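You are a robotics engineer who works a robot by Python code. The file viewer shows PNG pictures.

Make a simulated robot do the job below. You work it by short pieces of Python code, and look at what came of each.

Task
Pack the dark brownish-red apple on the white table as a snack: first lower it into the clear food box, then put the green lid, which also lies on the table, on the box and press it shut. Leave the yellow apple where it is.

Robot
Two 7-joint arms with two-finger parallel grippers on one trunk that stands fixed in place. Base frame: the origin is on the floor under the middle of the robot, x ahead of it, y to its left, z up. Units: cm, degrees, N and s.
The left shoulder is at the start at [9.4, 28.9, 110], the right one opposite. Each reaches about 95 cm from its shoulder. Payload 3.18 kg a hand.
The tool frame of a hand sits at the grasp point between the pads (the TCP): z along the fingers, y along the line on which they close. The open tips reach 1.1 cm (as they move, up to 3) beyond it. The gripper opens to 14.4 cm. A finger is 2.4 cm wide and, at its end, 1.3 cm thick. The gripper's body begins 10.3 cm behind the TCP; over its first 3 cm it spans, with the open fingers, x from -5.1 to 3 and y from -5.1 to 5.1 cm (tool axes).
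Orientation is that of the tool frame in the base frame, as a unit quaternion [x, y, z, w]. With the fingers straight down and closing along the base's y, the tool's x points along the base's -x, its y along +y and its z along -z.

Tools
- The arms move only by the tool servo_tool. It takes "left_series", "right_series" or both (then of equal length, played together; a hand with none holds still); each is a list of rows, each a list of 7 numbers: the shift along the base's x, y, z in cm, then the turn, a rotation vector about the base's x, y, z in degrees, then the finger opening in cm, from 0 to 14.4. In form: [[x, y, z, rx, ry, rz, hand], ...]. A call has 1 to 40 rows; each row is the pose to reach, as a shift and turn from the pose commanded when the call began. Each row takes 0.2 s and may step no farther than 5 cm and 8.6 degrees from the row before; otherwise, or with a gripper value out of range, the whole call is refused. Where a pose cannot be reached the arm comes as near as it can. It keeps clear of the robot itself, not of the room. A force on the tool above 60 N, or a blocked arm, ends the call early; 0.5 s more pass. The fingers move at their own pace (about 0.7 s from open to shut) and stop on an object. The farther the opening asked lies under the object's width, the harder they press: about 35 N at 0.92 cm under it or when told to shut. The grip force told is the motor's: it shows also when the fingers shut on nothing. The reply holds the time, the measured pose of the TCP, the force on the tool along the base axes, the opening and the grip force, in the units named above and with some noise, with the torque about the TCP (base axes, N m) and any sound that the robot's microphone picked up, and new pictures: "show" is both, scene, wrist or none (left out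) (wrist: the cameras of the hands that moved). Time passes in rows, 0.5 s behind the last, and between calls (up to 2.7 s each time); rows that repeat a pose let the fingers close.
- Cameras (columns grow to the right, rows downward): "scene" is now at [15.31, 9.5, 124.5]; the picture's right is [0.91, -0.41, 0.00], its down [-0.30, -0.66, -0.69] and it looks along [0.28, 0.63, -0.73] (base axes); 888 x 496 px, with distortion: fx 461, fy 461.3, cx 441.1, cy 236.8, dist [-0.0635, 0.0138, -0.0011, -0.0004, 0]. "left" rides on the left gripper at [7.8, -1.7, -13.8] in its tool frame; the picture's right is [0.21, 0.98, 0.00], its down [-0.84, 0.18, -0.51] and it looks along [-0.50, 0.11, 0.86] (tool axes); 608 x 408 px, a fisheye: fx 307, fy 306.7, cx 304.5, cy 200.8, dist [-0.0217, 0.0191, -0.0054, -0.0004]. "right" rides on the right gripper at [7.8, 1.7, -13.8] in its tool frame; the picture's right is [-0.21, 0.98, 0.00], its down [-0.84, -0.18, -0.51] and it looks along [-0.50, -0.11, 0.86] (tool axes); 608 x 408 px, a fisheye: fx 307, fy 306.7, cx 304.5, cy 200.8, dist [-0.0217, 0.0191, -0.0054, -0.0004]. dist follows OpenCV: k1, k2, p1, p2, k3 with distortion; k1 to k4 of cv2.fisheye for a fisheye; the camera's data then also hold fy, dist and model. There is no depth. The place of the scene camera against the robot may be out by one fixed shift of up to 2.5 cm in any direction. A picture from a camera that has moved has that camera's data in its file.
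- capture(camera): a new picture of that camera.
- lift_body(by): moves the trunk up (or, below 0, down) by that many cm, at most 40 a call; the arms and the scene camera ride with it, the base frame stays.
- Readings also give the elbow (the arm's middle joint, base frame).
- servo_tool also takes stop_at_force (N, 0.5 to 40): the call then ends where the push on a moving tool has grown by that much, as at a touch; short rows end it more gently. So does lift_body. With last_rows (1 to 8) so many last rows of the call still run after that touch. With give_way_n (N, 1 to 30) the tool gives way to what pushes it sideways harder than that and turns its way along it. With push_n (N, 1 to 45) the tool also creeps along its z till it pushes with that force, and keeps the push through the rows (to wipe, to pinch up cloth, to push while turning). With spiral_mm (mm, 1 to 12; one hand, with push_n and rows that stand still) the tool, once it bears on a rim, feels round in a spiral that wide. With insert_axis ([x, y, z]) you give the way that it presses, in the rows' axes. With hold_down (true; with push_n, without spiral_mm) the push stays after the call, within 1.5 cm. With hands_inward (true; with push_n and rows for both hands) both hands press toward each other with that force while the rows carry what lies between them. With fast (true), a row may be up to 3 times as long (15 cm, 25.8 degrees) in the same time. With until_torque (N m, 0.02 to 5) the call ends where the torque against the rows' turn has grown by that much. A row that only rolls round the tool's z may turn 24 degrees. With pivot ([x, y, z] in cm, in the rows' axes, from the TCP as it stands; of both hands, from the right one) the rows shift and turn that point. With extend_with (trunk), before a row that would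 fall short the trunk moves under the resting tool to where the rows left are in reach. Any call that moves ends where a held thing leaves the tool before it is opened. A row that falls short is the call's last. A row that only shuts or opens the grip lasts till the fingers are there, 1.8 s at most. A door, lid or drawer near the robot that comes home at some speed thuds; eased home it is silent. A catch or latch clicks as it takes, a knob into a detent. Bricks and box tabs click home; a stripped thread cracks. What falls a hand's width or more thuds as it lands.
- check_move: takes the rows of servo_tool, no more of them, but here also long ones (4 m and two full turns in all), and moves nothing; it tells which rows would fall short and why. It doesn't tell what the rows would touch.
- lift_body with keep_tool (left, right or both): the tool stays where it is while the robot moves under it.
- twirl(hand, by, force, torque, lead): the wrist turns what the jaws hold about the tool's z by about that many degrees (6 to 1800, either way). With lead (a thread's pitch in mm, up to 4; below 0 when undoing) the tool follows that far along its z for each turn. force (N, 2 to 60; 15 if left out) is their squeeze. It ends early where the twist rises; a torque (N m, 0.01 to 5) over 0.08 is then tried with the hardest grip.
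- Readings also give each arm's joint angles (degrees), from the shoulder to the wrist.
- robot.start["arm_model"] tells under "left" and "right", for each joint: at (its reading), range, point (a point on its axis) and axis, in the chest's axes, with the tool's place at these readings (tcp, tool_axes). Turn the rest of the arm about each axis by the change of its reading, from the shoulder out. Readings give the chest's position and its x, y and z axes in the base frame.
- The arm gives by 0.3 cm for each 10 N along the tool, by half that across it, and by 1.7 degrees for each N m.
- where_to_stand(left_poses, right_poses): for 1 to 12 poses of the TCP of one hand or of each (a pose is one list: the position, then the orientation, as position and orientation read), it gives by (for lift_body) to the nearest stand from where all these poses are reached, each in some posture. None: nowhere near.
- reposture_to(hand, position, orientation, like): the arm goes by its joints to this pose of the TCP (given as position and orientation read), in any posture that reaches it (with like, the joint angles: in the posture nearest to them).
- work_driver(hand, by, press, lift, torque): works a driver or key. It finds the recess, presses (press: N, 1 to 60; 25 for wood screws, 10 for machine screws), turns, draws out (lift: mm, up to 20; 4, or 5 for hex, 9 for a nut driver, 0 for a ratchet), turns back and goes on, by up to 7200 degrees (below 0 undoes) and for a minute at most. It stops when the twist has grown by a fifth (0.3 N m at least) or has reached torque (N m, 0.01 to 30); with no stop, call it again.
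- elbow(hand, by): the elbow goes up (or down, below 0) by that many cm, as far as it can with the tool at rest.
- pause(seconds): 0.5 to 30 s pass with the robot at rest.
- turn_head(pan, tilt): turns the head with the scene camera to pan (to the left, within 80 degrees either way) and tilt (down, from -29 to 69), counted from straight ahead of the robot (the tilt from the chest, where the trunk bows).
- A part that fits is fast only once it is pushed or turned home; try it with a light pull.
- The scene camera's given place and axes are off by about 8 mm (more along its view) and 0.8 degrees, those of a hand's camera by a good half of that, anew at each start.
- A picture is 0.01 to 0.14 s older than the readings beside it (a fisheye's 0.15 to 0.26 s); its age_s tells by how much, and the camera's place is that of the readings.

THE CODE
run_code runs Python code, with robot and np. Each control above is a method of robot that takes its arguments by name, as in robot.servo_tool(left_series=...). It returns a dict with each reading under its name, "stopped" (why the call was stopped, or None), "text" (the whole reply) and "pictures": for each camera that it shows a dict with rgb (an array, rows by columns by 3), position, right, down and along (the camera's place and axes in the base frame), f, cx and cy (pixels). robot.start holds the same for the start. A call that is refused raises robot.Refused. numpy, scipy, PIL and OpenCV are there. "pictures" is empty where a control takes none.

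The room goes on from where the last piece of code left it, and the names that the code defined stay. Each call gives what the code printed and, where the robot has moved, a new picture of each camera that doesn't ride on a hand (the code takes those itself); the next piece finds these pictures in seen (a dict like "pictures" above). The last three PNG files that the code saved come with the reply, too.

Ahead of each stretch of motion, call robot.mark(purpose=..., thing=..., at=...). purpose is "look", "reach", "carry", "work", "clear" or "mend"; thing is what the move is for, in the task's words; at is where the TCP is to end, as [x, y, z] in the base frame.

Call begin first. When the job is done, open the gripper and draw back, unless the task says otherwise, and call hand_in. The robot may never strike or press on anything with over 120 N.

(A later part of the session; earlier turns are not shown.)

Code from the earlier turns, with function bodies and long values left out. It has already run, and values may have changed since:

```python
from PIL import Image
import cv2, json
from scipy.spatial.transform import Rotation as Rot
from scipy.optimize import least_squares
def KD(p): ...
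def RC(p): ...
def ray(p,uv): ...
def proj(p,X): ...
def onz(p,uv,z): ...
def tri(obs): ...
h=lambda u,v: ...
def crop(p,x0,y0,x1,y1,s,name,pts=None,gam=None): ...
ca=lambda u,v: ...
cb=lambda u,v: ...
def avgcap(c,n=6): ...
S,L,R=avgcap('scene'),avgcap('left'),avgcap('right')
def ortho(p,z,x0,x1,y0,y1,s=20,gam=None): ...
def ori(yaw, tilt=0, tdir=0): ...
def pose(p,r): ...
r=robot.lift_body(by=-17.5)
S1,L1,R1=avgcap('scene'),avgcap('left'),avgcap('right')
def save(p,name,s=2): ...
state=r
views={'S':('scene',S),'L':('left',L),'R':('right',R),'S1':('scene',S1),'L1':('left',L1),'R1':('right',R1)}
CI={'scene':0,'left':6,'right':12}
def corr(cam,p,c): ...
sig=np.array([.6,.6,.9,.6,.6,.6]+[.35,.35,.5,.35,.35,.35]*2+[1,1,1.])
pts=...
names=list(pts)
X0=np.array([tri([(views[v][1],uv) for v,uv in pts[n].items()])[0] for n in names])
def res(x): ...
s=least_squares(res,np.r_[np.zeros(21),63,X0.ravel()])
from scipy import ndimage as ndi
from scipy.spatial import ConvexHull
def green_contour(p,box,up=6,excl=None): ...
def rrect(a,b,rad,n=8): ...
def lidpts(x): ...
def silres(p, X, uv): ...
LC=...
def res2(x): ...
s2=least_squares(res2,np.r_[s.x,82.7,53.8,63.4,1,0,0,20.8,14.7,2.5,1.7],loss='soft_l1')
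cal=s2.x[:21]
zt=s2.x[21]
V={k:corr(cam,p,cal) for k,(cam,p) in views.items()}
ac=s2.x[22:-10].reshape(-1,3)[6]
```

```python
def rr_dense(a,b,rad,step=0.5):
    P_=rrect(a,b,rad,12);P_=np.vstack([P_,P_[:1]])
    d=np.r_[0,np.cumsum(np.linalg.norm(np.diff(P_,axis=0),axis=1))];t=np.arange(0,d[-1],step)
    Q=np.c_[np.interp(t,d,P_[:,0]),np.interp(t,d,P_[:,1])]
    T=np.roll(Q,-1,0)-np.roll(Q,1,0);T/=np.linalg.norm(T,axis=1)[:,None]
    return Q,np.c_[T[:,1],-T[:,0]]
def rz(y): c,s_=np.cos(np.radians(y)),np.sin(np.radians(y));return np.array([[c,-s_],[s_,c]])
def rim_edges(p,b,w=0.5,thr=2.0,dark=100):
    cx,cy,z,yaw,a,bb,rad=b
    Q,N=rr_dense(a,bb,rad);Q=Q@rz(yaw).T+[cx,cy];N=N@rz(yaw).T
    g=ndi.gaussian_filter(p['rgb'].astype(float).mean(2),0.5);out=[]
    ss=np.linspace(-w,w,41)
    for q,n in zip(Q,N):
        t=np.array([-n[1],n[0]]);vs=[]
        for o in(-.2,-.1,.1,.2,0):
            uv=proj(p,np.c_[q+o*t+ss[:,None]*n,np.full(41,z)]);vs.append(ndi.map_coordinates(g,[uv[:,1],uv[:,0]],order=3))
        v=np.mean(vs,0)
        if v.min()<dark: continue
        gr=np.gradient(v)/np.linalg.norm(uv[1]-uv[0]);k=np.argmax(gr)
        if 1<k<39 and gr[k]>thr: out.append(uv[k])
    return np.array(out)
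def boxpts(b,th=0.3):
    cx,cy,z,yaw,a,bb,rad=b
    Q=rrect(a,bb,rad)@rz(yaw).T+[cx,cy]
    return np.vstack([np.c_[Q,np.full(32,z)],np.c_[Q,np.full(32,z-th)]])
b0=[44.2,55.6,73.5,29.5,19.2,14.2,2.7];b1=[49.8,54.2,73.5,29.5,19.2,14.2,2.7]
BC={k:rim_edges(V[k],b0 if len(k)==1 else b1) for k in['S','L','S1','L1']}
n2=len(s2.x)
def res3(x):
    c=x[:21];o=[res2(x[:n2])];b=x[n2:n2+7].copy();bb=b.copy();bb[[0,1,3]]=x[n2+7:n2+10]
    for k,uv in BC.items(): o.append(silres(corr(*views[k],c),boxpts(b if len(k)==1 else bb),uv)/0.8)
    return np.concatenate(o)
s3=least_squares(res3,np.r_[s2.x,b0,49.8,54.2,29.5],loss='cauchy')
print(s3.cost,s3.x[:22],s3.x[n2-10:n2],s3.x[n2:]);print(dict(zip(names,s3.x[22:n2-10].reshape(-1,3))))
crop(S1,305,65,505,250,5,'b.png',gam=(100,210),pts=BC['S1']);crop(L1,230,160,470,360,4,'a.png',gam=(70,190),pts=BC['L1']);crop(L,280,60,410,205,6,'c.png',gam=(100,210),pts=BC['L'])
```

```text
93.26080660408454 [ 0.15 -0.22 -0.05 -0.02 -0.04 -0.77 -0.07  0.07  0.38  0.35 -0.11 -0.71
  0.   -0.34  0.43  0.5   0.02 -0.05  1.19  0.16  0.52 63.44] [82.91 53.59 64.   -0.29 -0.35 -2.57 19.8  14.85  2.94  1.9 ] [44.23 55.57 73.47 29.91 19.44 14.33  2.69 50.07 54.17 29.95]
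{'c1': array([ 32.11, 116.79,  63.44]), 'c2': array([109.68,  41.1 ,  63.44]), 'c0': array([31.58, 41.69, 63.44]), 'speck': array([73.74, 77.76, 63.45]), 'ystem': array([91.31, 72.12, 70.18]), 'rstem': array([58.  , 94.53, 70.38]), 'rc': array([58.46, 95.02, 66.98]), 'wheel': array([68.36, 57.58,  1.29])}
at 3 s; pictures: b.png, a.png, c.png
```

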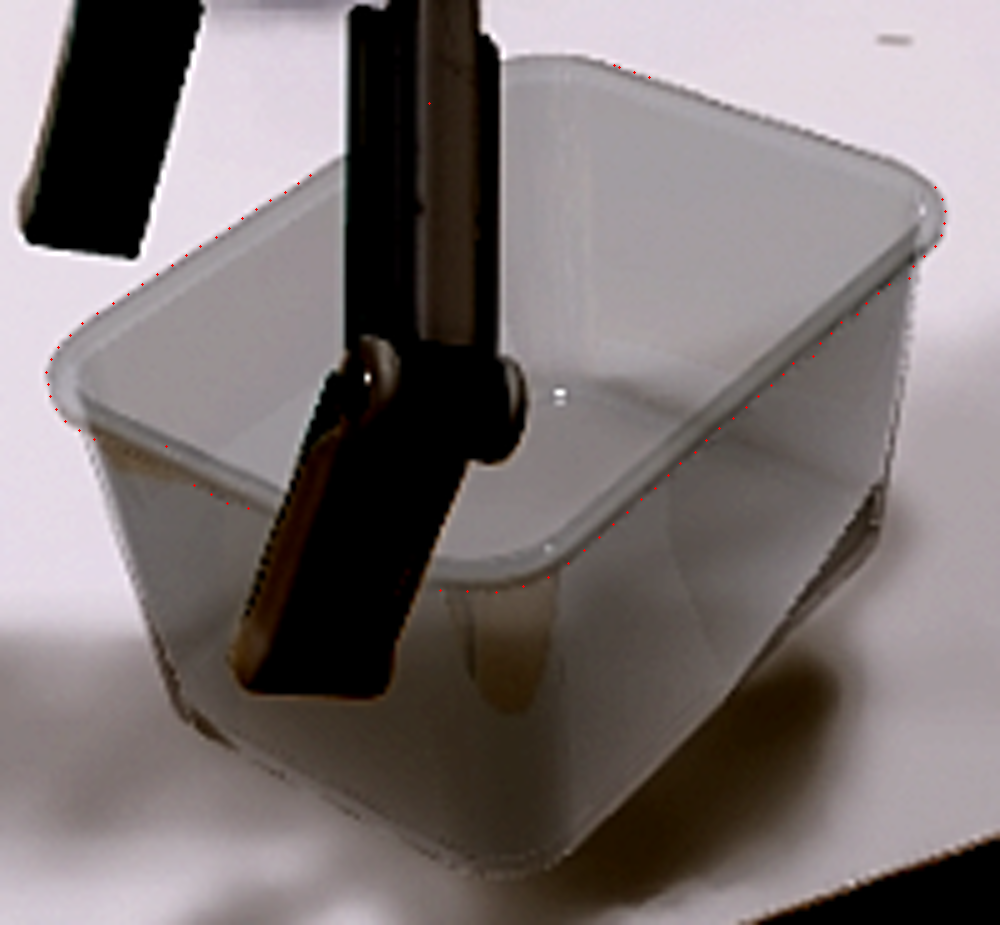

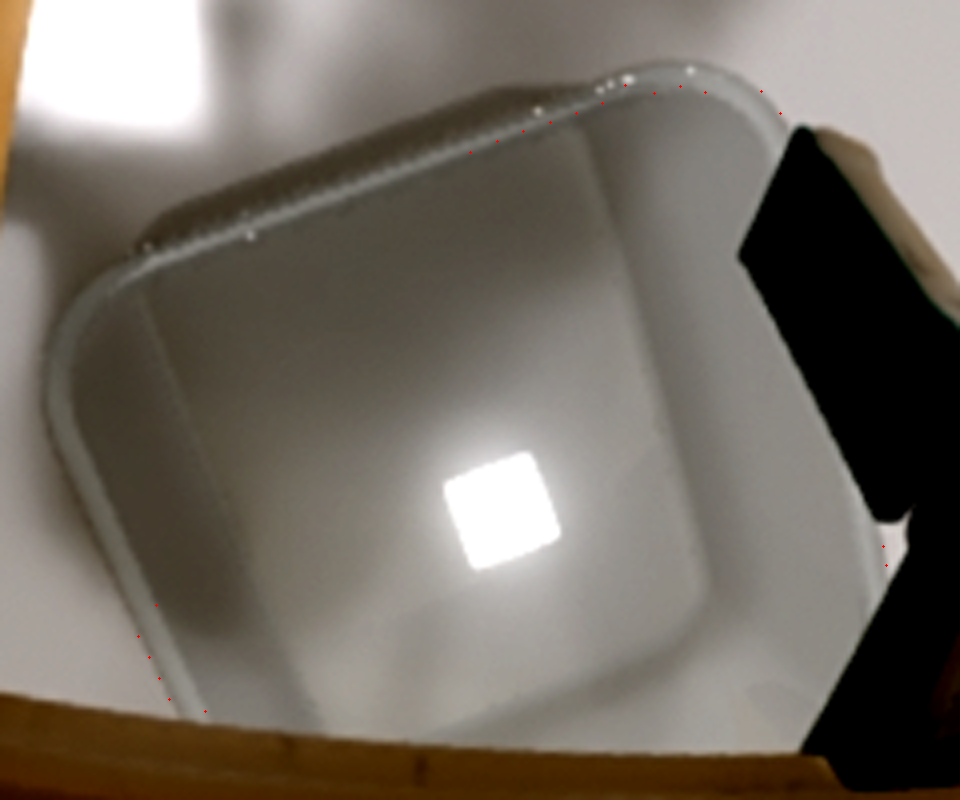

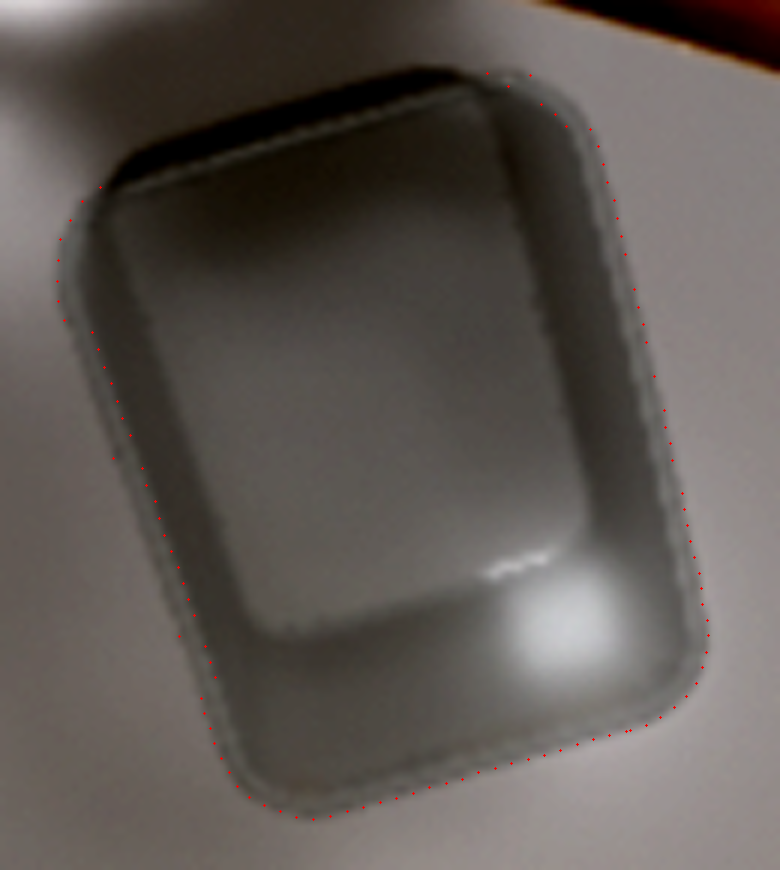

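```python
cal=s3.x[:21];zt=s3.x[21]
from scipy.spatial.transform import Slerp
AM=robot.start['arm_model']
def fk(q,side='left',st=None,allp=False):
    st=st or state;m=AM[side];Rm=np.eye(3);t=np.zeros(3);ps=[]
    for i in range(7):
        a=np.array(m['axis'][i]);a=a/np.linalg.norm(a);p=np.array(m['point'][i]);ps.append(Rm@p+t)
        Ri=Rot.from_rotvec(a*np.radians(q[i]-m['at'][i])).as_matrix()
        t=t+Rm@(p-Ri@p);Rm=Rm@Ri
    C=np.array(st['chest axes']).T;c=np.array(st['chest position'])
    pos=C@(Rm@m['tcp']+t)+c;Rt=Rot.from_matrix(C@Rm@np.array(m['tool_axes']).T)
    return (pos,Rt,np.array(ps)@C.T+c) if allp else (pos,Rt)
print(fk(state['left_joint angles'])[0],fk(state['left_joint angles'])[1].as_quat())
def ik(p,Rr,q0,side='left',st=None,w=0.002):
    lo,hi=np.array(AM[side]['range']).T
    def f(q):
        a,b=fk(q,side,st);return np.r_[a-p,np.degrees((b*Rr.inv()).as_rotvec())*0.4,w*(q-q0)]
    s_=least_squares(f,np.clip(q0,lo+.1,hi-.1),bounds=(lo,hi),max_nfev=60)
    return s_.x,np.linalg.norm(s_.fun[:6])
cur={'p':np.array(state['left_position']),'R':Rot.from_quat(state['left_orientation']),'g':14.4}
def path(wps,v=3.5,w=7.0,start=None,smooth=True):
    # wps: list of (pos,Rot,opening); returns rows relative to the commanded pose
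    c=start or cur
    Ps=[c['p']]+[np.array(a[0],float) for a in wps];Rs=[c['R']]+[a[1] for a in wps];Gs=[c['g']]+[a[2] for a in wps]
    T=[0]
    for i in range(1,len(Ps)): T.append(T[-1]+max(np.linalg.norm(Ps[i]-Ps[i-1])/v,np.degrees((Rs[i]*Rs[i-1].inv()).magnitude())/w,0.3))
    n=int(np.ceil(T[-1]));ts=np.linspace(0,T[-1],n+1)
    if smooth and n>=4:
        d=np.r_[0.45,np.ones(n-1),0.6,0.25];ts=np.r_[0,np.cumsum(d)]/d.sum()*T[-1]
    ts=np.clip(ts[1:],0,T[-1]);sl=Slerp(T,Rot.concatenate(Rs));Ps=np.array(Ps)
    return [[*(np.array([np.interp(t,T,Ps[:,k]) for k in range(3)])-c['p']).tolist(),*np.degrees((sl(t)*c['R'].inv()).as_rotvec()).tolist(),float(np.interp(t,T,Gs))] for t in ts]
def rel(wps): return [[*(np.array(p,float)-cur['p']).tolist(),*np.degrees((r_*cur['R'].inv()).as_rotvec()).tolist(),g] for p,r_,g in wps]
A=np.array([58.1,94.7,69.0]);Bx=np.array([50,54.2,69.3])
for yg,dl in [(60,60),(70,45),(60,-120),(-30,-30)]:
    G=ori(yg,25,60);ax=G.apply([0,0,1]);G2=Rot.from_euler('z',dl,degrees=True)*G
    w=[([45,62,86],ori(yg*0.35,8,180),13),(A-11*ax,G,11.5),(A,G,11.5),(A+[-2,-4,8],G,7),(Bx+[2,14,14],Rot.from_euler('z',dl*.6,degrees=True)*G,7),(Bx+[0,0,14],G2,7),(Bx,G2,7)]
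    print(yg,dl,robot.check_move(left_series=rel(w))['text'])
    q=np.array(state['left_joint angles'])
    for p,r_,g in w:
        q,e=ik(np.array(p),r_,q);print('   ',q.round(0),round(e,2))
```

```text
[40.82 47.32 78.09] [-0.    0.98  0.   -0.21]
60 60 every row is in reach
    [  66.  134.  -26.  105.  163. -105.   48.] 0.0
    [ 47. 117. -25.  68. 131. -66.  52.] 0.0
    [ 19. 110.  -8.  54. 133. -57.  42.] 0.0
    [ 41. 120. -28.  68. 136. -59.  48.] 0.0
    [ 47. 147. -26. 108. 137. -71. 119.] 0.0
    [ 45. 147.  -7. 118. 150. -92. 166.] 0.0
    [ 27. 145.  -9. 124. 129. -69. 172.] 0.0
70 45 every row is in reach
    [  66.  135.  -26.  105.  163. -104.   50.] 0.0
    [ 45. 120. -27.  68. 134. -63.  60.] 0.0
    [ 18. 112. -10.  54. 136. -56.  51.] 0.0
    [ 40. 122. -30.  68. 138. -57.  56.] 0.0
    [ 50. 147. -27. 111. 133. -66. 120.] 0.0
    [ 49. 147.  -8. 123. 143. -86. 163.] 0.0
    [ 30. 147. -12. 129. 120. -61. 172.] 0.05
60 -120 every row is in reach
    [  66.  134.  -26.  105.  163. -105.   48.] 0.0
    [ 47. 117. -25.  68. 131. -66.  52.] 0.0
    [ 19. 110.  -8.  54. 133. -57.  42.] 0.0
    [ 41. 120. -28.  68. 136. -59.  48.] 0.0
    [ 88. 125. -45. 102. 148. -74.  -8.] 0.0
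    [ 94. 118. -39. 111. 161. -94. -31.] 0.0
    [ 95. 114. -60. 116. 144. -71. -45.] 0.0
-30 -30 every row is in reach
    [  72.  126.  -22.  105.  162. -115.   27.] 0.0
    [ 64. 102. -15.  68. 112. -88. -27.] 0.0
    [ 84.  81. -19.  54.  90. -91. -36.] 0.0
    [ 83.  94. -25.  68. 104. -95. -25.] 0.0
    [ 95. 119. -39. 116. 120. -89. -13.] 0.0
    [ 95. 122. -30. 136. 124. -88.  -6.] 0.0
    [ 94. 116. -55. 142.  91. -72.   1.] 0.0
at 3 s; pictures: scene
```

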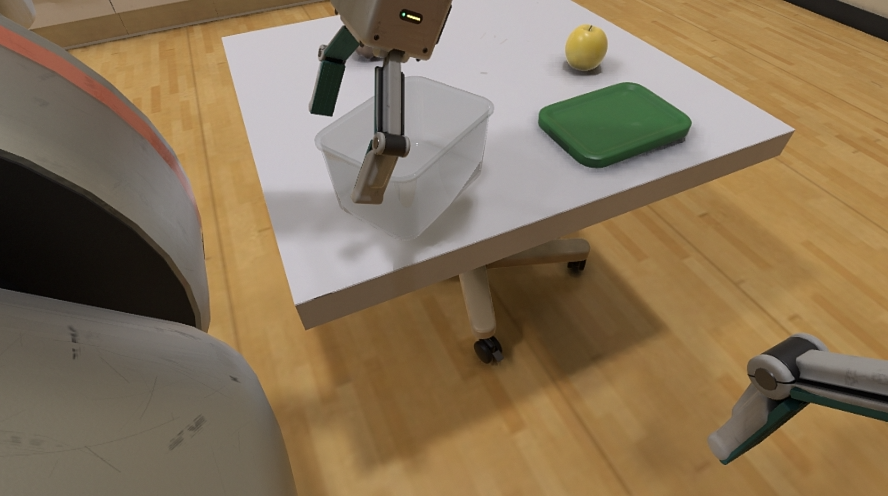

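```python
def go(wps,v=3.5,w=7.0,hold=0,smooth=True,verbose=True,**kw):
    global state
    rows=path(wps,v,w,smooth=smooth);rows+= [rows[-1]]*hold
    r=robot.servo_tool(left_series=rows,**kw);state=r
    if r['stopped'] or 'push_n' in kw:
        cur.update(p=np.array(r['left_position']),R=Rot.from_quat(r['left_orientation']),g=wps[-1][2])
    else: cur.update(p=np.array(wps[-1][0],float),R=wps[-1][1],g=wps[-1][2])
    if verbose: show(r)
    return r
def show(r):
    print('\n'.join(l for l in r['text'].split('\n') if not l.startswith(('right_','chest axes','head','trunk'))))
    print('err',np.array(r['left_position'])-cur['p'],np.degrees((Rot.from_quat(r['left_orientation'])*cur['R'].inv()).as_rotvec()),'stopped:',r['stopped'])
G=ori(58,25,60);ax=G.apply([0,0,1])
robot.mark(purpose="reach",thing="dark brownish-red apple",at=A.tolist())
go([([42,51,83],ori(5,20,180),14.4),([46,64,85],ori(24,6,150),13.5),(A-11*ax,G,12)])
S2,L2=avgcap('scene'),avgcap('left')
views['S2']=('scene',S2);views['L2']=('left',L2)
save(L2,'a.png');print(proj(corr('left',L2,cal),[A,cur['p']])*2)
```

```text
clock: 3.7
left_position: [41.19, 47.79, 78.59]
left_orientation: [-0.005, 0.979, 0.001, -0.203]
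left_wrist_force: [-0.6, 0.4, -0.3]
left_ft_torque: [-0.04, 0.0, 0.0]
left_opening: 14.4
left_finger_force: 0.1
left_joint angles: [53.2, 129.8, -11.0, 125.5, 163.9, -105.0, 53.9]
left_elbow: [21.44, 57.33, 114.37]
left hand out of reach, approached as far as the arm can: row 1 (row 1: joint 5 at its end (1 is at the shoulder); short by 0.7 cm and 1.0 degrees)
left joints allow a turn about the tool's z of: [230.0, -120.0]
chest position: [18.8, -0.03, 92.93]
err [-14.59 -42.88  -0.38] [-25.23  43.61 -53.61] stopped: None
[[1129.7   689.07]
 [1206.05  728.43]]
at 4 s; pictures: scene, a.png
```

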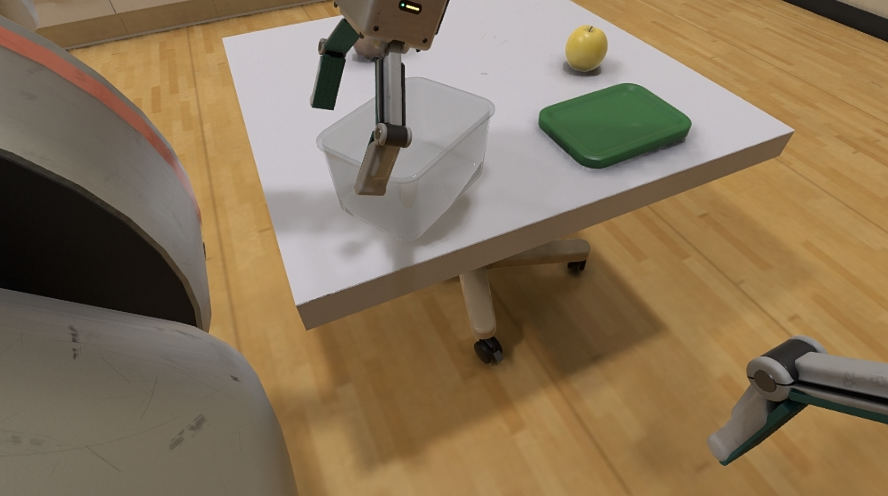

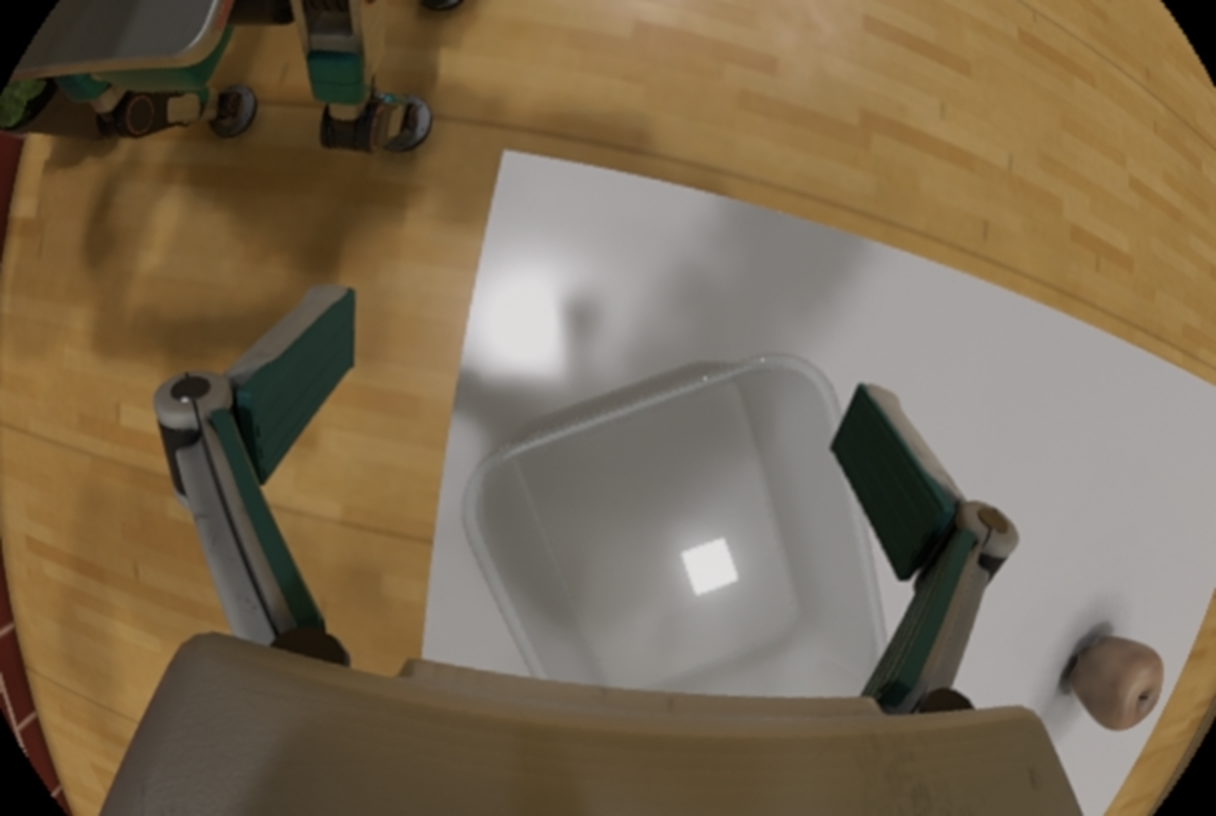

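```python
def sync(): cur.update(p=np.array(state['left_position']),R=Rot.from_quat(state['left_orientation']))
sync();cur['g']=14.4
def go(wps,v=3.5,w=7.0,hold=0,smooth=True,verbose=True,**kw):
    global state
    rows=path(wps,v,w,smooth=smooth);rows+= [rows[-1]]*hold
    ck=robot.check_move(left_series=rows)['text']
    if not ck.startswith('every row is in reach'): raise RuntimeError(ck)
    r=robot.servo_tool(left_series=rows,**kw);state=r
    if r['stopped'] or 'push_n' in kw or 'out of reach' in r['text']:
        sync();cur['g']=wps[-1][2]
    else: cur.update(p=np.array(wps[-1][0],float),R=wps[-1][1],g=wps[-1][2])
    if verbose: show(r)
    if 'out of reach' in r['text']: raise RuntimeError('short')
    return r
def test(wps,v=3.5,w=7.0):
    rows=path(wps,v,w);print(len(rows),robot.check_move(left_series=rows)['text'])
    q=np.array(state['left_joint angles'])
    for p,r_,g in wps:
        q,e=ik(np.array(p),r_,q);print('   ',q.round(0),round(e,2))
W=[([43,52,81],ori(8,8,170),14.4),([47,66,83],ori(28,13,60),13.5),(A-11*ax,G,12)]
test(W)
```

```text
17 every row is in reach
    [ 71. 130. -22. 126. 155. -98.  53.] 0.0
    [ 80. 130. -35. 114. 136. -88.  55.] 0.0
    [ 53. 111. -20.  68. 122. -75.  55.] 0.0
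at 4 s; pictures: scene
```

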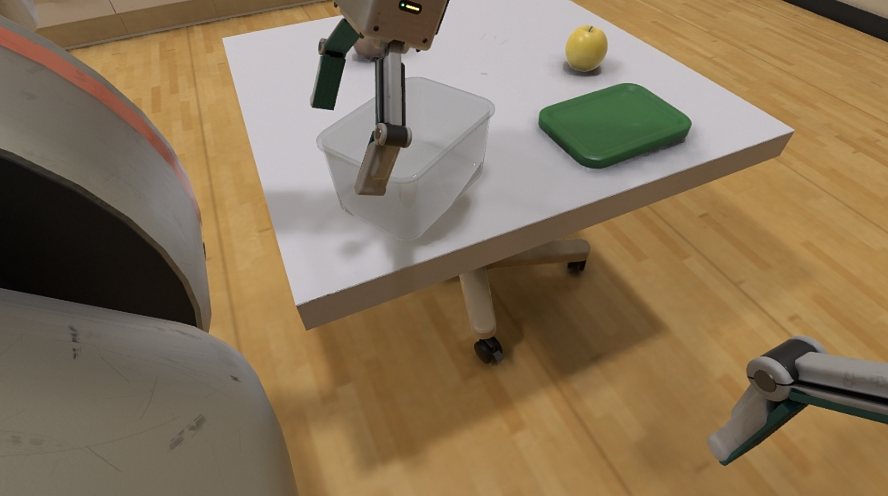

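```python
robot.mark(purpose="reach",thing="dark brownish-red apple",at=A.tolist())
go(W)
S3,L3=avgcap('scene'),avgcap('left')
views['S3']=('scene',S3);views['L3']=('left',L3)
save(L3,'a.png');save(S3,'b.png');print(proj(corr('left',L3,cal),[A,cur['p']])*2)
```

```text
clock: 7.6
left_position: [55.58, 90.59, 78.94]
left_orientation: [-0.476, 0.853, 0.11, 0.182]
left_wrist_force: [-0.2, 0.2, -0.5]
left_ft_torque: [-0.03, 0.0, 0.01]
left_opening: 12.07
left_finger_force: 0.2
left_joint angles: [60.4, 103.9, -15.7, 67.9, 114.0, -85.5, 60.0]
left_elbow: [21.45, 64.53, 99.82]
left joints allow a turn about the tool's z of: [230.0, -140.0]
chest position: [18.81, -0.01, 93.04]
err [-0.2  -0.08 -0.03] [-0.38  0.21  0.32] stopped: None
[[603.38 265.26]
 [605.32 396.09]]
at 8 s; pictures: scene, a.png, b.png
```

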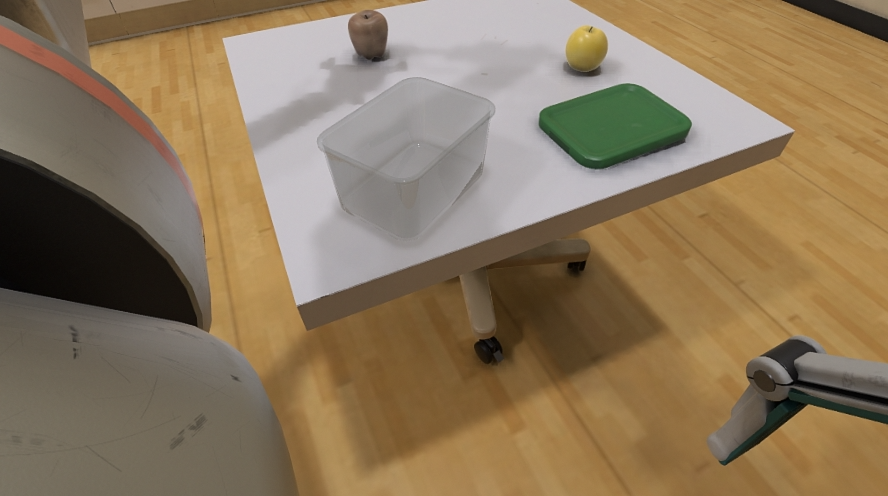

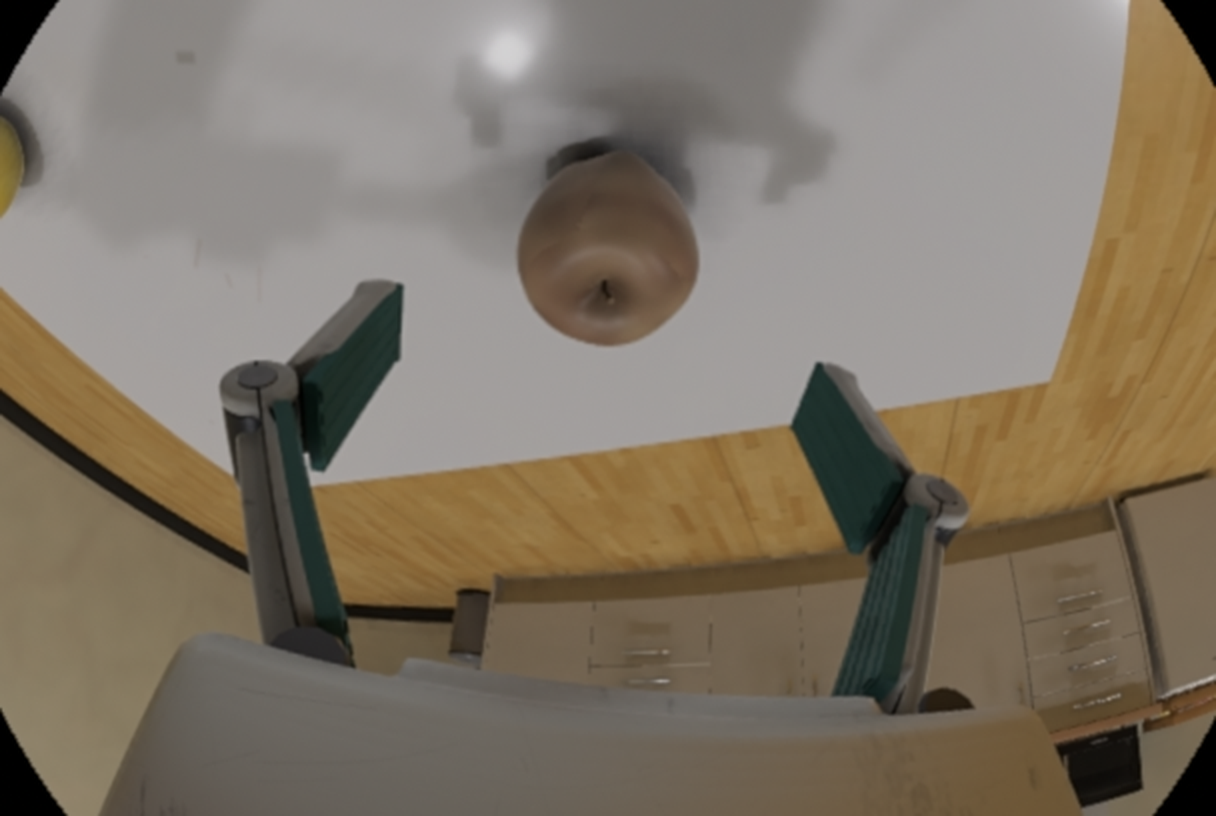

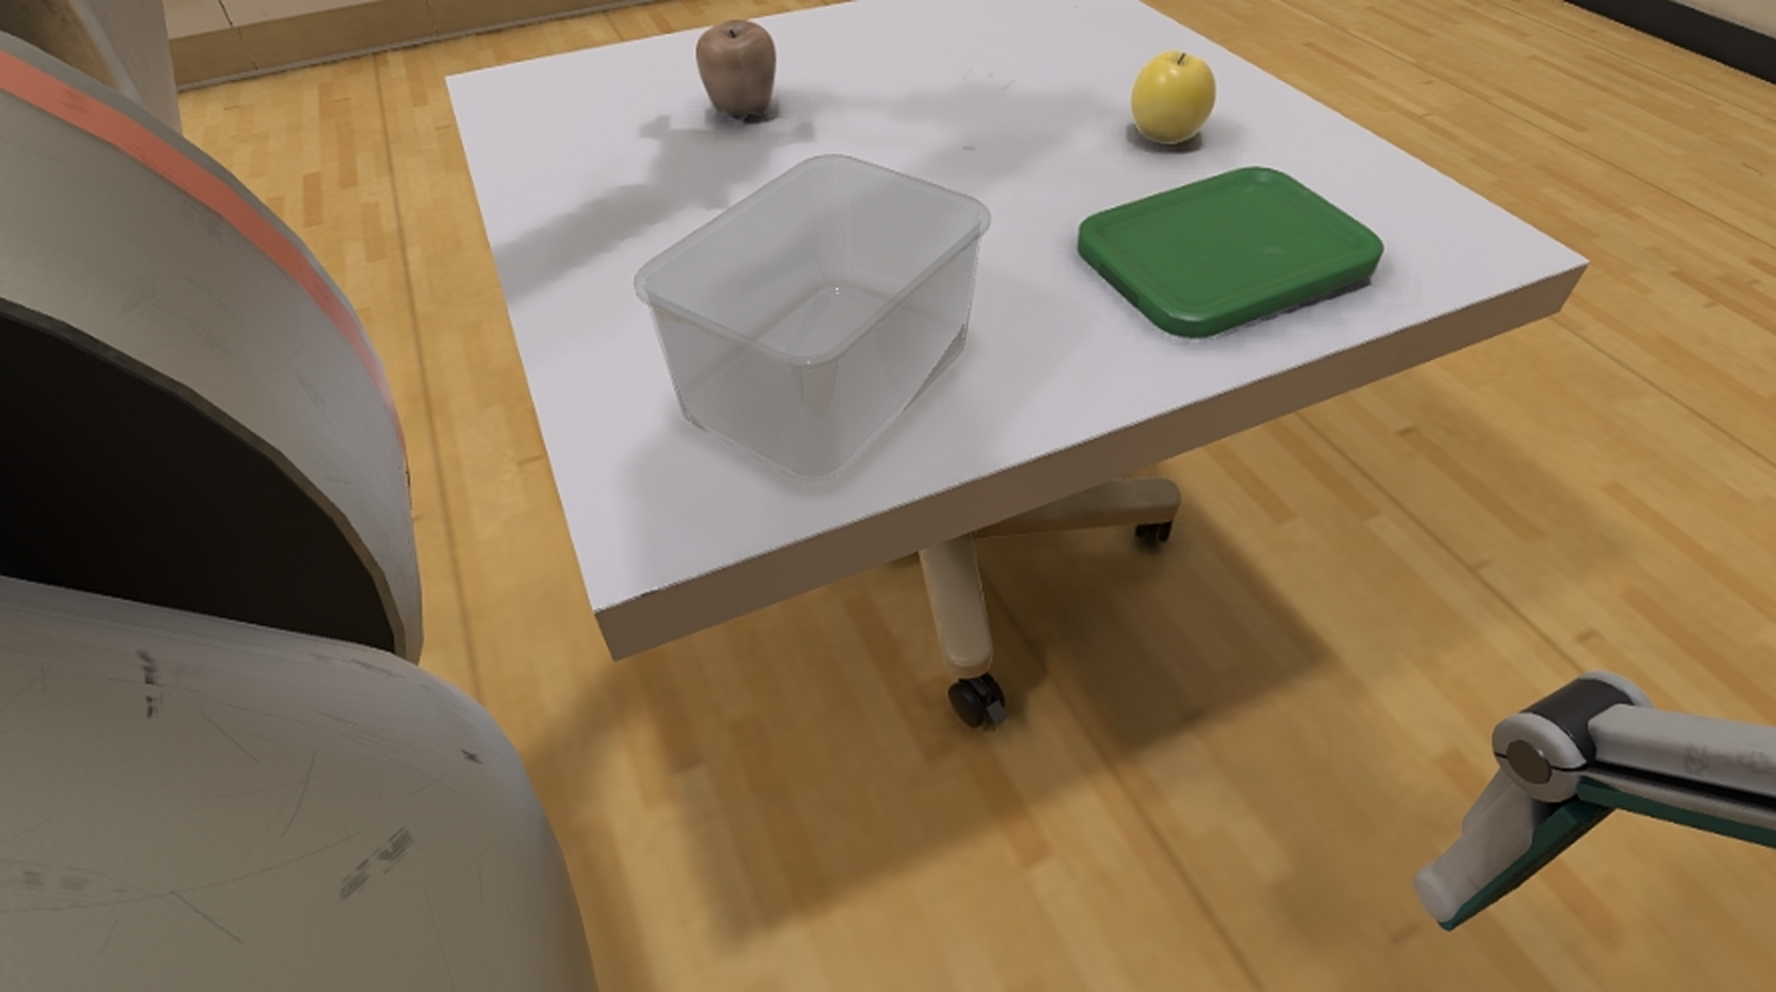

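```python
pts['c1'].update(S3=h(445,77),L3=h(1051,381));pts['c2']['S3']=h(1589,263);pts['c0'].update(S3=h(593,612),L2=h(504,150))
pts['speck'].update(S3=h(968,148),L3=h(185,57));pts['rstem'].update(S3=h(733,35),L3=h(606,291));pts['rc'].update(S3=h(737,64),L3=h(608,252))
def tool_cam(p,st):
    Rt=Rot.from_quat(st['left_orientation']);q=dict(p)
    q['position']=Rt.inv().apply(p['position']-np.array(st['left_position']))
    for k in['right','down','along']: q[k]=Rt.inv().apply(p[k])
    return q
tcs=[]
for i in range(10):
    r=robot.capture(camera='left')
    tcs.append(tool_cam(r['pictures']['left'],r if 'left_position' in r else state))
TC=dict(tcs[0])
for k in['position','right','down','along']: TC[k]=np.mean([t[k] for t in tcs],0);print(k,TC[k].round(4).tolist())
print(list(r.keys()))
crop(L1,140,130,200,200,8,'a.png',gam=(0,160));crop(L1,400,180,460,250,8,'b.png',gam=(0,160))
a=np.hstack([np.array(Image.open('a.png')),np.array(Image.open('b.png'))])
crop(L3,160,130,220,200,8,'a.png',gam=(0,160));crop(L3,380,170,440,240,8,'b.png',gam=(0,160))
b=np.hstack([np.array(Image.open('a.png')),np.array(Image.open('b.png'))])
import os;os.remove('b.png')
Image.fromarray(np.vstack([a,b])).save('a.png')
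```

```text
position [7.9528, -1.7423, -13.9188]
right [0.2095, 0.9778, -0.0012]
down [-0.8419, 0.1797, -0.5089]
along [-0.4974, 0.1076, 0.8608]
['stopped', 'text', 'taken', 'pictures']
at 8 s; pictures: a.png
```

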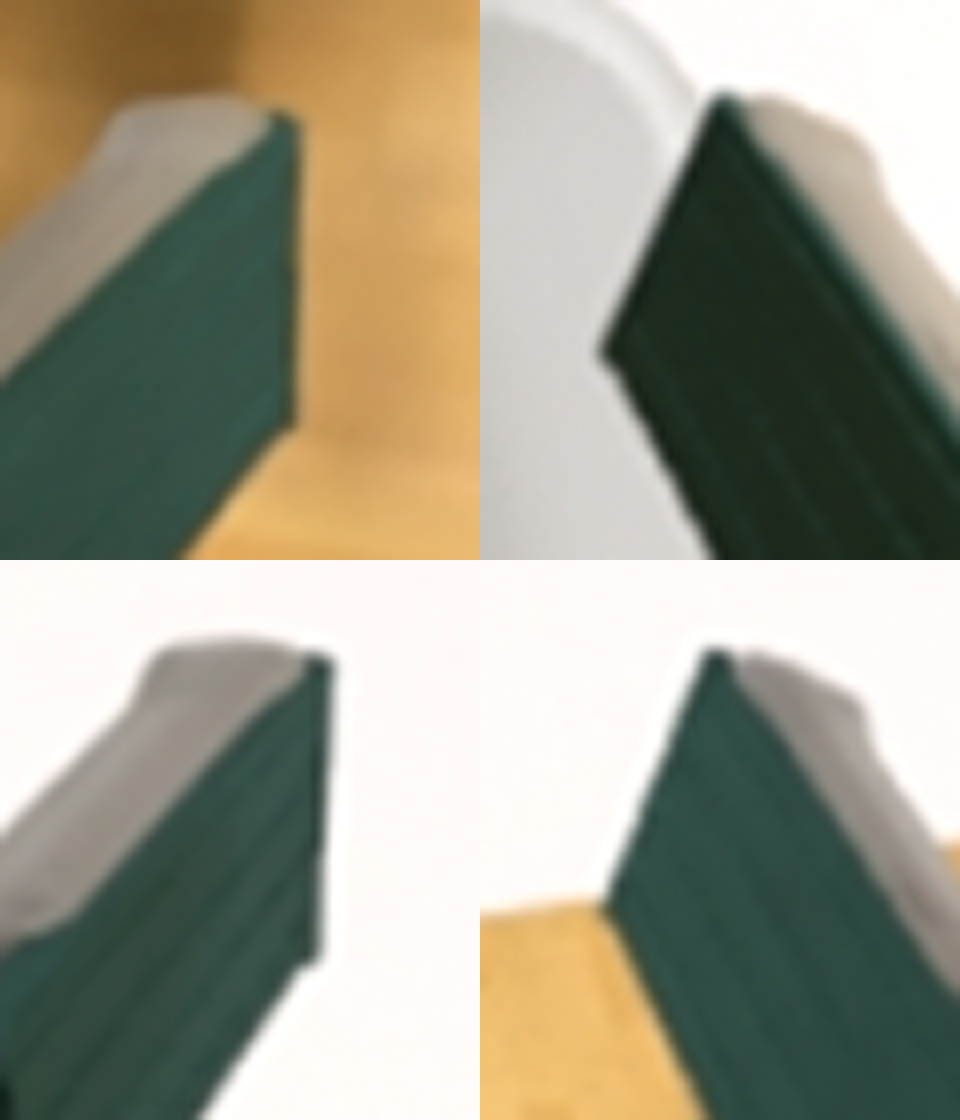

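```python
tc0=tool_cam(L,robot.start);print({k:tc0[k].round(4).tolist() for k in['position','right','down','along']})
for k in['position','right','down','along']: TC[k]=(TC[k]+tc0[k])/2
cc=lambda x0,y0,s_,u,v:(x0+(u+.5)/s_-.5,y0+(v+.5)/s_-.5)
TIPS=[(14.4,[cc(140,130,8,301,117),cc(140,130,8,296,429),cc(400,180,8,718-480,90),cc(400,180,8,599-480,352)]),
 (12.05,[cc(160,130,8,335,658-560),cc(160,130,8,320,962-560),cc(380,170,8,708-480,647-560),cc(380,170,8,604-480,905-560)])]
def tipres(c,t):
    p=corr('left',TC,c);o=[[(t[0]-1.1)/0.1,(t[1]-1.15)/0.05,t[3]/0.05]]
    for (g,uv),z in zip(TIPS,[t[0],t[2]]):
        g=g+t[3];w=t[1];o.append((proj(p,[[w,-g/2,z],[-w,-g/2,z],[w,g/2,z],[-w,g/2,z]])-uv).ravel()/1.0)
    return np.concatenate(o)
del BC['L1'];BC['S3']=rim_edges(corr('scene',S3,cal),[50.07,54.17,73.4,29.95,19.4,14.3,2.7])
n3=len(s3.x)
def res4(x): return np.r_[res3(x[:n3]),tipres(x[:21],x[n3:n3+4])]
s4=least_squares(res4,np.r_[s3.x,1.1,1.15,1.9,0],loss='cauchy',f_scale=1.5)
print(s4.cost,s4.x[:22],'\nlid',s4.x[n2-10:n2],'\nbox',s4.x[n2:n3],s4.x[n3:]);print(dict(zip(names,s4.x[22:n2-10].reshape(-1,3))))
print(tipres(s4.x[:21],s4.x[n3:]));print(res(s4.x[:n2-10]))
cal=s4.x[:21]
V={k:corr(cam,p,cal) for k,(cam,p) in views.items()}
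print([onz(V['L3'],h(*a),69) for a in[(518,255),(699,262)]])
print(tri([(V['S3'],h(736,52)),(V['L3'],h(608,259))]))
```

```text
{'position': [7.9349, -1.8125, -13.7855], 'right': [0.2106, 0.9776, -0.0003], 'down': [-0.8429, 0.1814, -0.5065], 'along': [-0.4951, 0.107, 0.8622]}
139.1496597930129 [ 0.22 -0.29 -0.04 -0.17  0.05 -0.71 -0.05  0.05  0.32  0.61 -0.38 -0.55
  0.21 -0.22  0.45  0.57 -0.18 -0.05  1.21  0.23  0.6  63.6 ] 
lid [83.19 54.08 64.1  -0.08 -0.13 -2.44 19.91 14.87  2.95  1.94] 
box [44.21 55.72 73.89 30.1  19.42 14.26  2.71 50.09 54.13 30.2 ] [1.1  1.19 1.92 0.03]
{'c1': array([ 31.99, 117.6 ,  63.59]), 'c2': array([110.04,  41.56,  63.59]), 'c0': array([31.67, 41.88, 63.62]), 'speck': array([73.99, 78.41, 63.59]), 'ystem': array([91.61, 72.72, 70.35]), 'rstem': array([57.71, 94.5 , 70.95]), 'rc': array([57.98, 94.93, 67.98]), 'wheel': array([68.71, 58.34,  0.95])}
[-0.02  0.8   0.61  0.02  0.21  0.06 -0.37 -0.22  0.2  -0.06  0.18  0.37
  0.26  0.09 -0.34 -0.33  0.19 -0.65  0.78]
[ 0.37 -0.49 -0.04 -0.29  0.08 -1.18 -0.15  0.13  0.64  1.74 -1.09 -1.57
  0.59 -0.63  0.9   1.62 -0.5  -0.14  1.21  0.23  0.6  -1.66 -0.09 -0.16
 -0.01  0.07 -0.51  0.05 -0.8  -7.15 -1.14 -0.08  1.11 -0.2  -1.02 -0.56
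 -0.13 -0.35 -0.53 -0.16 -0.23 -0.01  0.37  0.2   0.59  0.96 -0.81  0.6
  0.07 -0.05  0.06  0.38 -0.3  -0.24  0.92 -0.24  0.26  0.98  0.44 -0.27
  0.62 -0.23  0.35 -0.73 -0.06  0.01 -0.45 -0.02 -0.65  0.18  0.04 -0.51
  0.12 -0.42  0.34  0.55 -0.76 -0.01  0.16 -0.43  0.07 -0.54 -0.25  0.78
  0.24  2.36 -0.36  0.47  0.48 -0.44 -0.3  -0.26 -0.08  0.86  0.22  0.58
 -0.36  0.   -0.22]
[array([61.25, 93.12, 69.  ]), array([54.13, 95.76, 69.  ])]
(array([57.6 , 94.06, 69.57]), [0.09, 0.09])
at 8 s; pictures: none, as the robot has not moved
```

```python
A=np.array([57.7,94.3,69.3])
robot.mark(purpose="reach",thing="dark brownish-red apple",at=A.tolist())
go([(A,G,10.2)],v=2.5,verbose=False)
go([(A,G,6.8)],hold=1)
L4=avgcap('left',2);save(L4,'a.png')
```

```text
clock: 10.5
left_position: [57.57, 94.11, 69.42]
left_orientation: [-0.476, 0.853, 0.112, 0.182]
left_wrist_force: [0.0, 0.7, 0.0]
left_mean force: [0.23, -0.04, -0.26]
left_ft_torque: [0.03, 0.0, 0.0]
left_opening: 7.1
left_finger_force: 8.4
left_joint angles: [22.4, 100.6, 8.4, 55.5, 114.5, -69.7, 49.3]
left_elbow: [25.93, 64.52, 96.51]
left joints allow a turn about the tool's z of: [220.0, -140.0]
chest position: [18.81, -0.01, 93.04]
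err [-0.13 -0.19  0.12] [-0.19  0.32  0.37] stopped: None
at 11 s; pictures: scene, a.png
```

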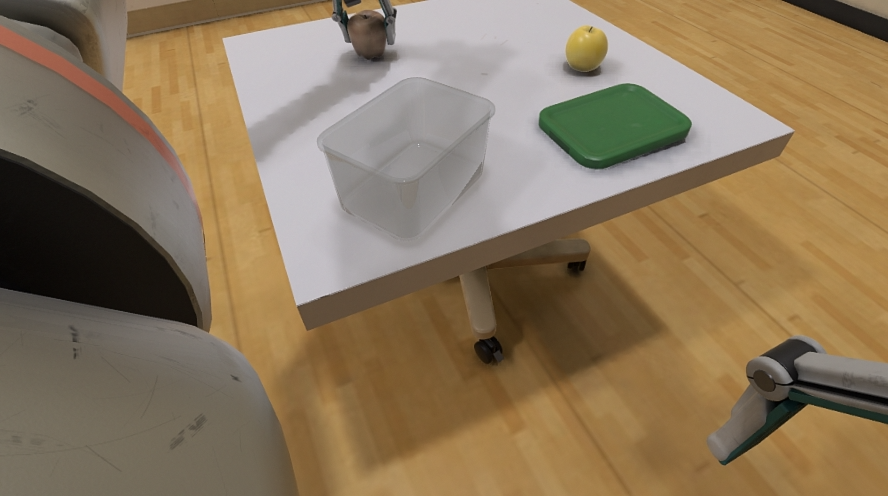

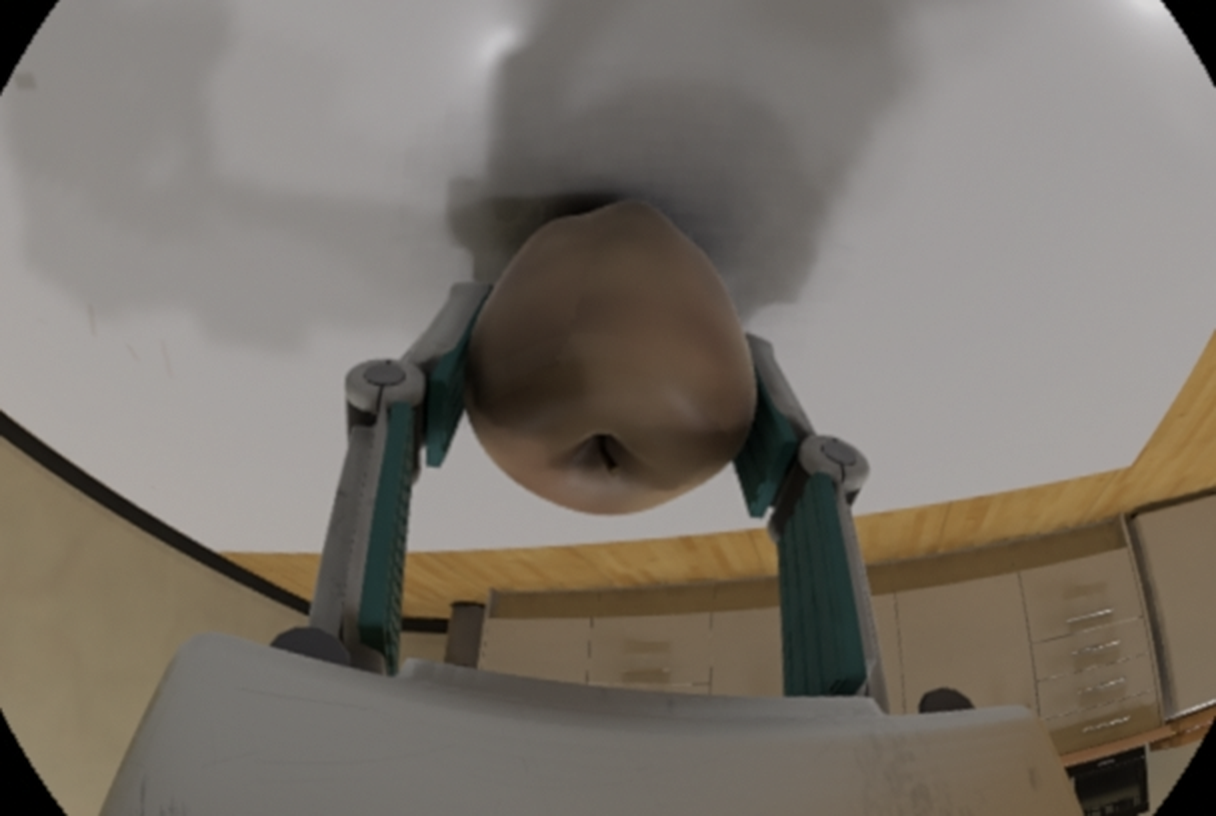

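```python
Rz=lambda a:Rot.from_euler('z',a,degrees=True)
G2=Rz(-112)*G;Bx=np.array([50.1,54.1,69.7])
W=[(A,G,6.5),(A+[-1,-2.5,6],Rz(-5)*G,6.5),([53,75,83],Rz(-58)*G,6.5),([50.1,54.1,83],G2,6.5)]
robot.mark(purpose="carry",thing="dark brownish-red apple",at=Bx.tolist())
go(W,hold=1)
S5,L5=avgcap('scene'),avgcap('left')
views['S5']=('scene',S5);views['L5']=('left',L5)
boxp=np.array([50.09,54.13,73.89,30.2,19.42,14.26,2.71])
def rimd(b,step=0.5):
    Q,_=rr_dense(*b[4:7],step);return np.c_[Q@rz(b[3]).T+b[:2],np.full(len(Q),b[2])]
crop(L5,0,0,608,408,2,'a.png',pts=proj(corr('left',L5,cal),rimd(boxp)))
crop(S5,280,0,720,260,3,'b.png',pts=proj(corr('scene',S5,cal),rimd(boxp)))
```

```text
clock: 15.1
left_position: [49.89, 54.11, 82.9]
left_orientation: [0.443, 0.87, -0.087, 0.197]
left_wrist_force: [-0.4, 0.5, -1.4]
left_ft_torque: [-0.01, 0.0, 0.03]
left_opening: 7.02
left_finger_force: 15.7
left_joint angles: [13.7, 73.9, 72.2, 114.8, 160.6, -137.4, 17.5]
left_elbow: [16.53, 64.58, 84.97]
left joints allow a turn about the tool's z of: [190.0, -170.0]
chest position: [18.87, 0.11, 92.82]
err [-0.21  0.01 -0.1 ] [ 0.4  -0.31  0.14] stopped: None
at 15 s; pictures: scene, a.png, b.png
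```

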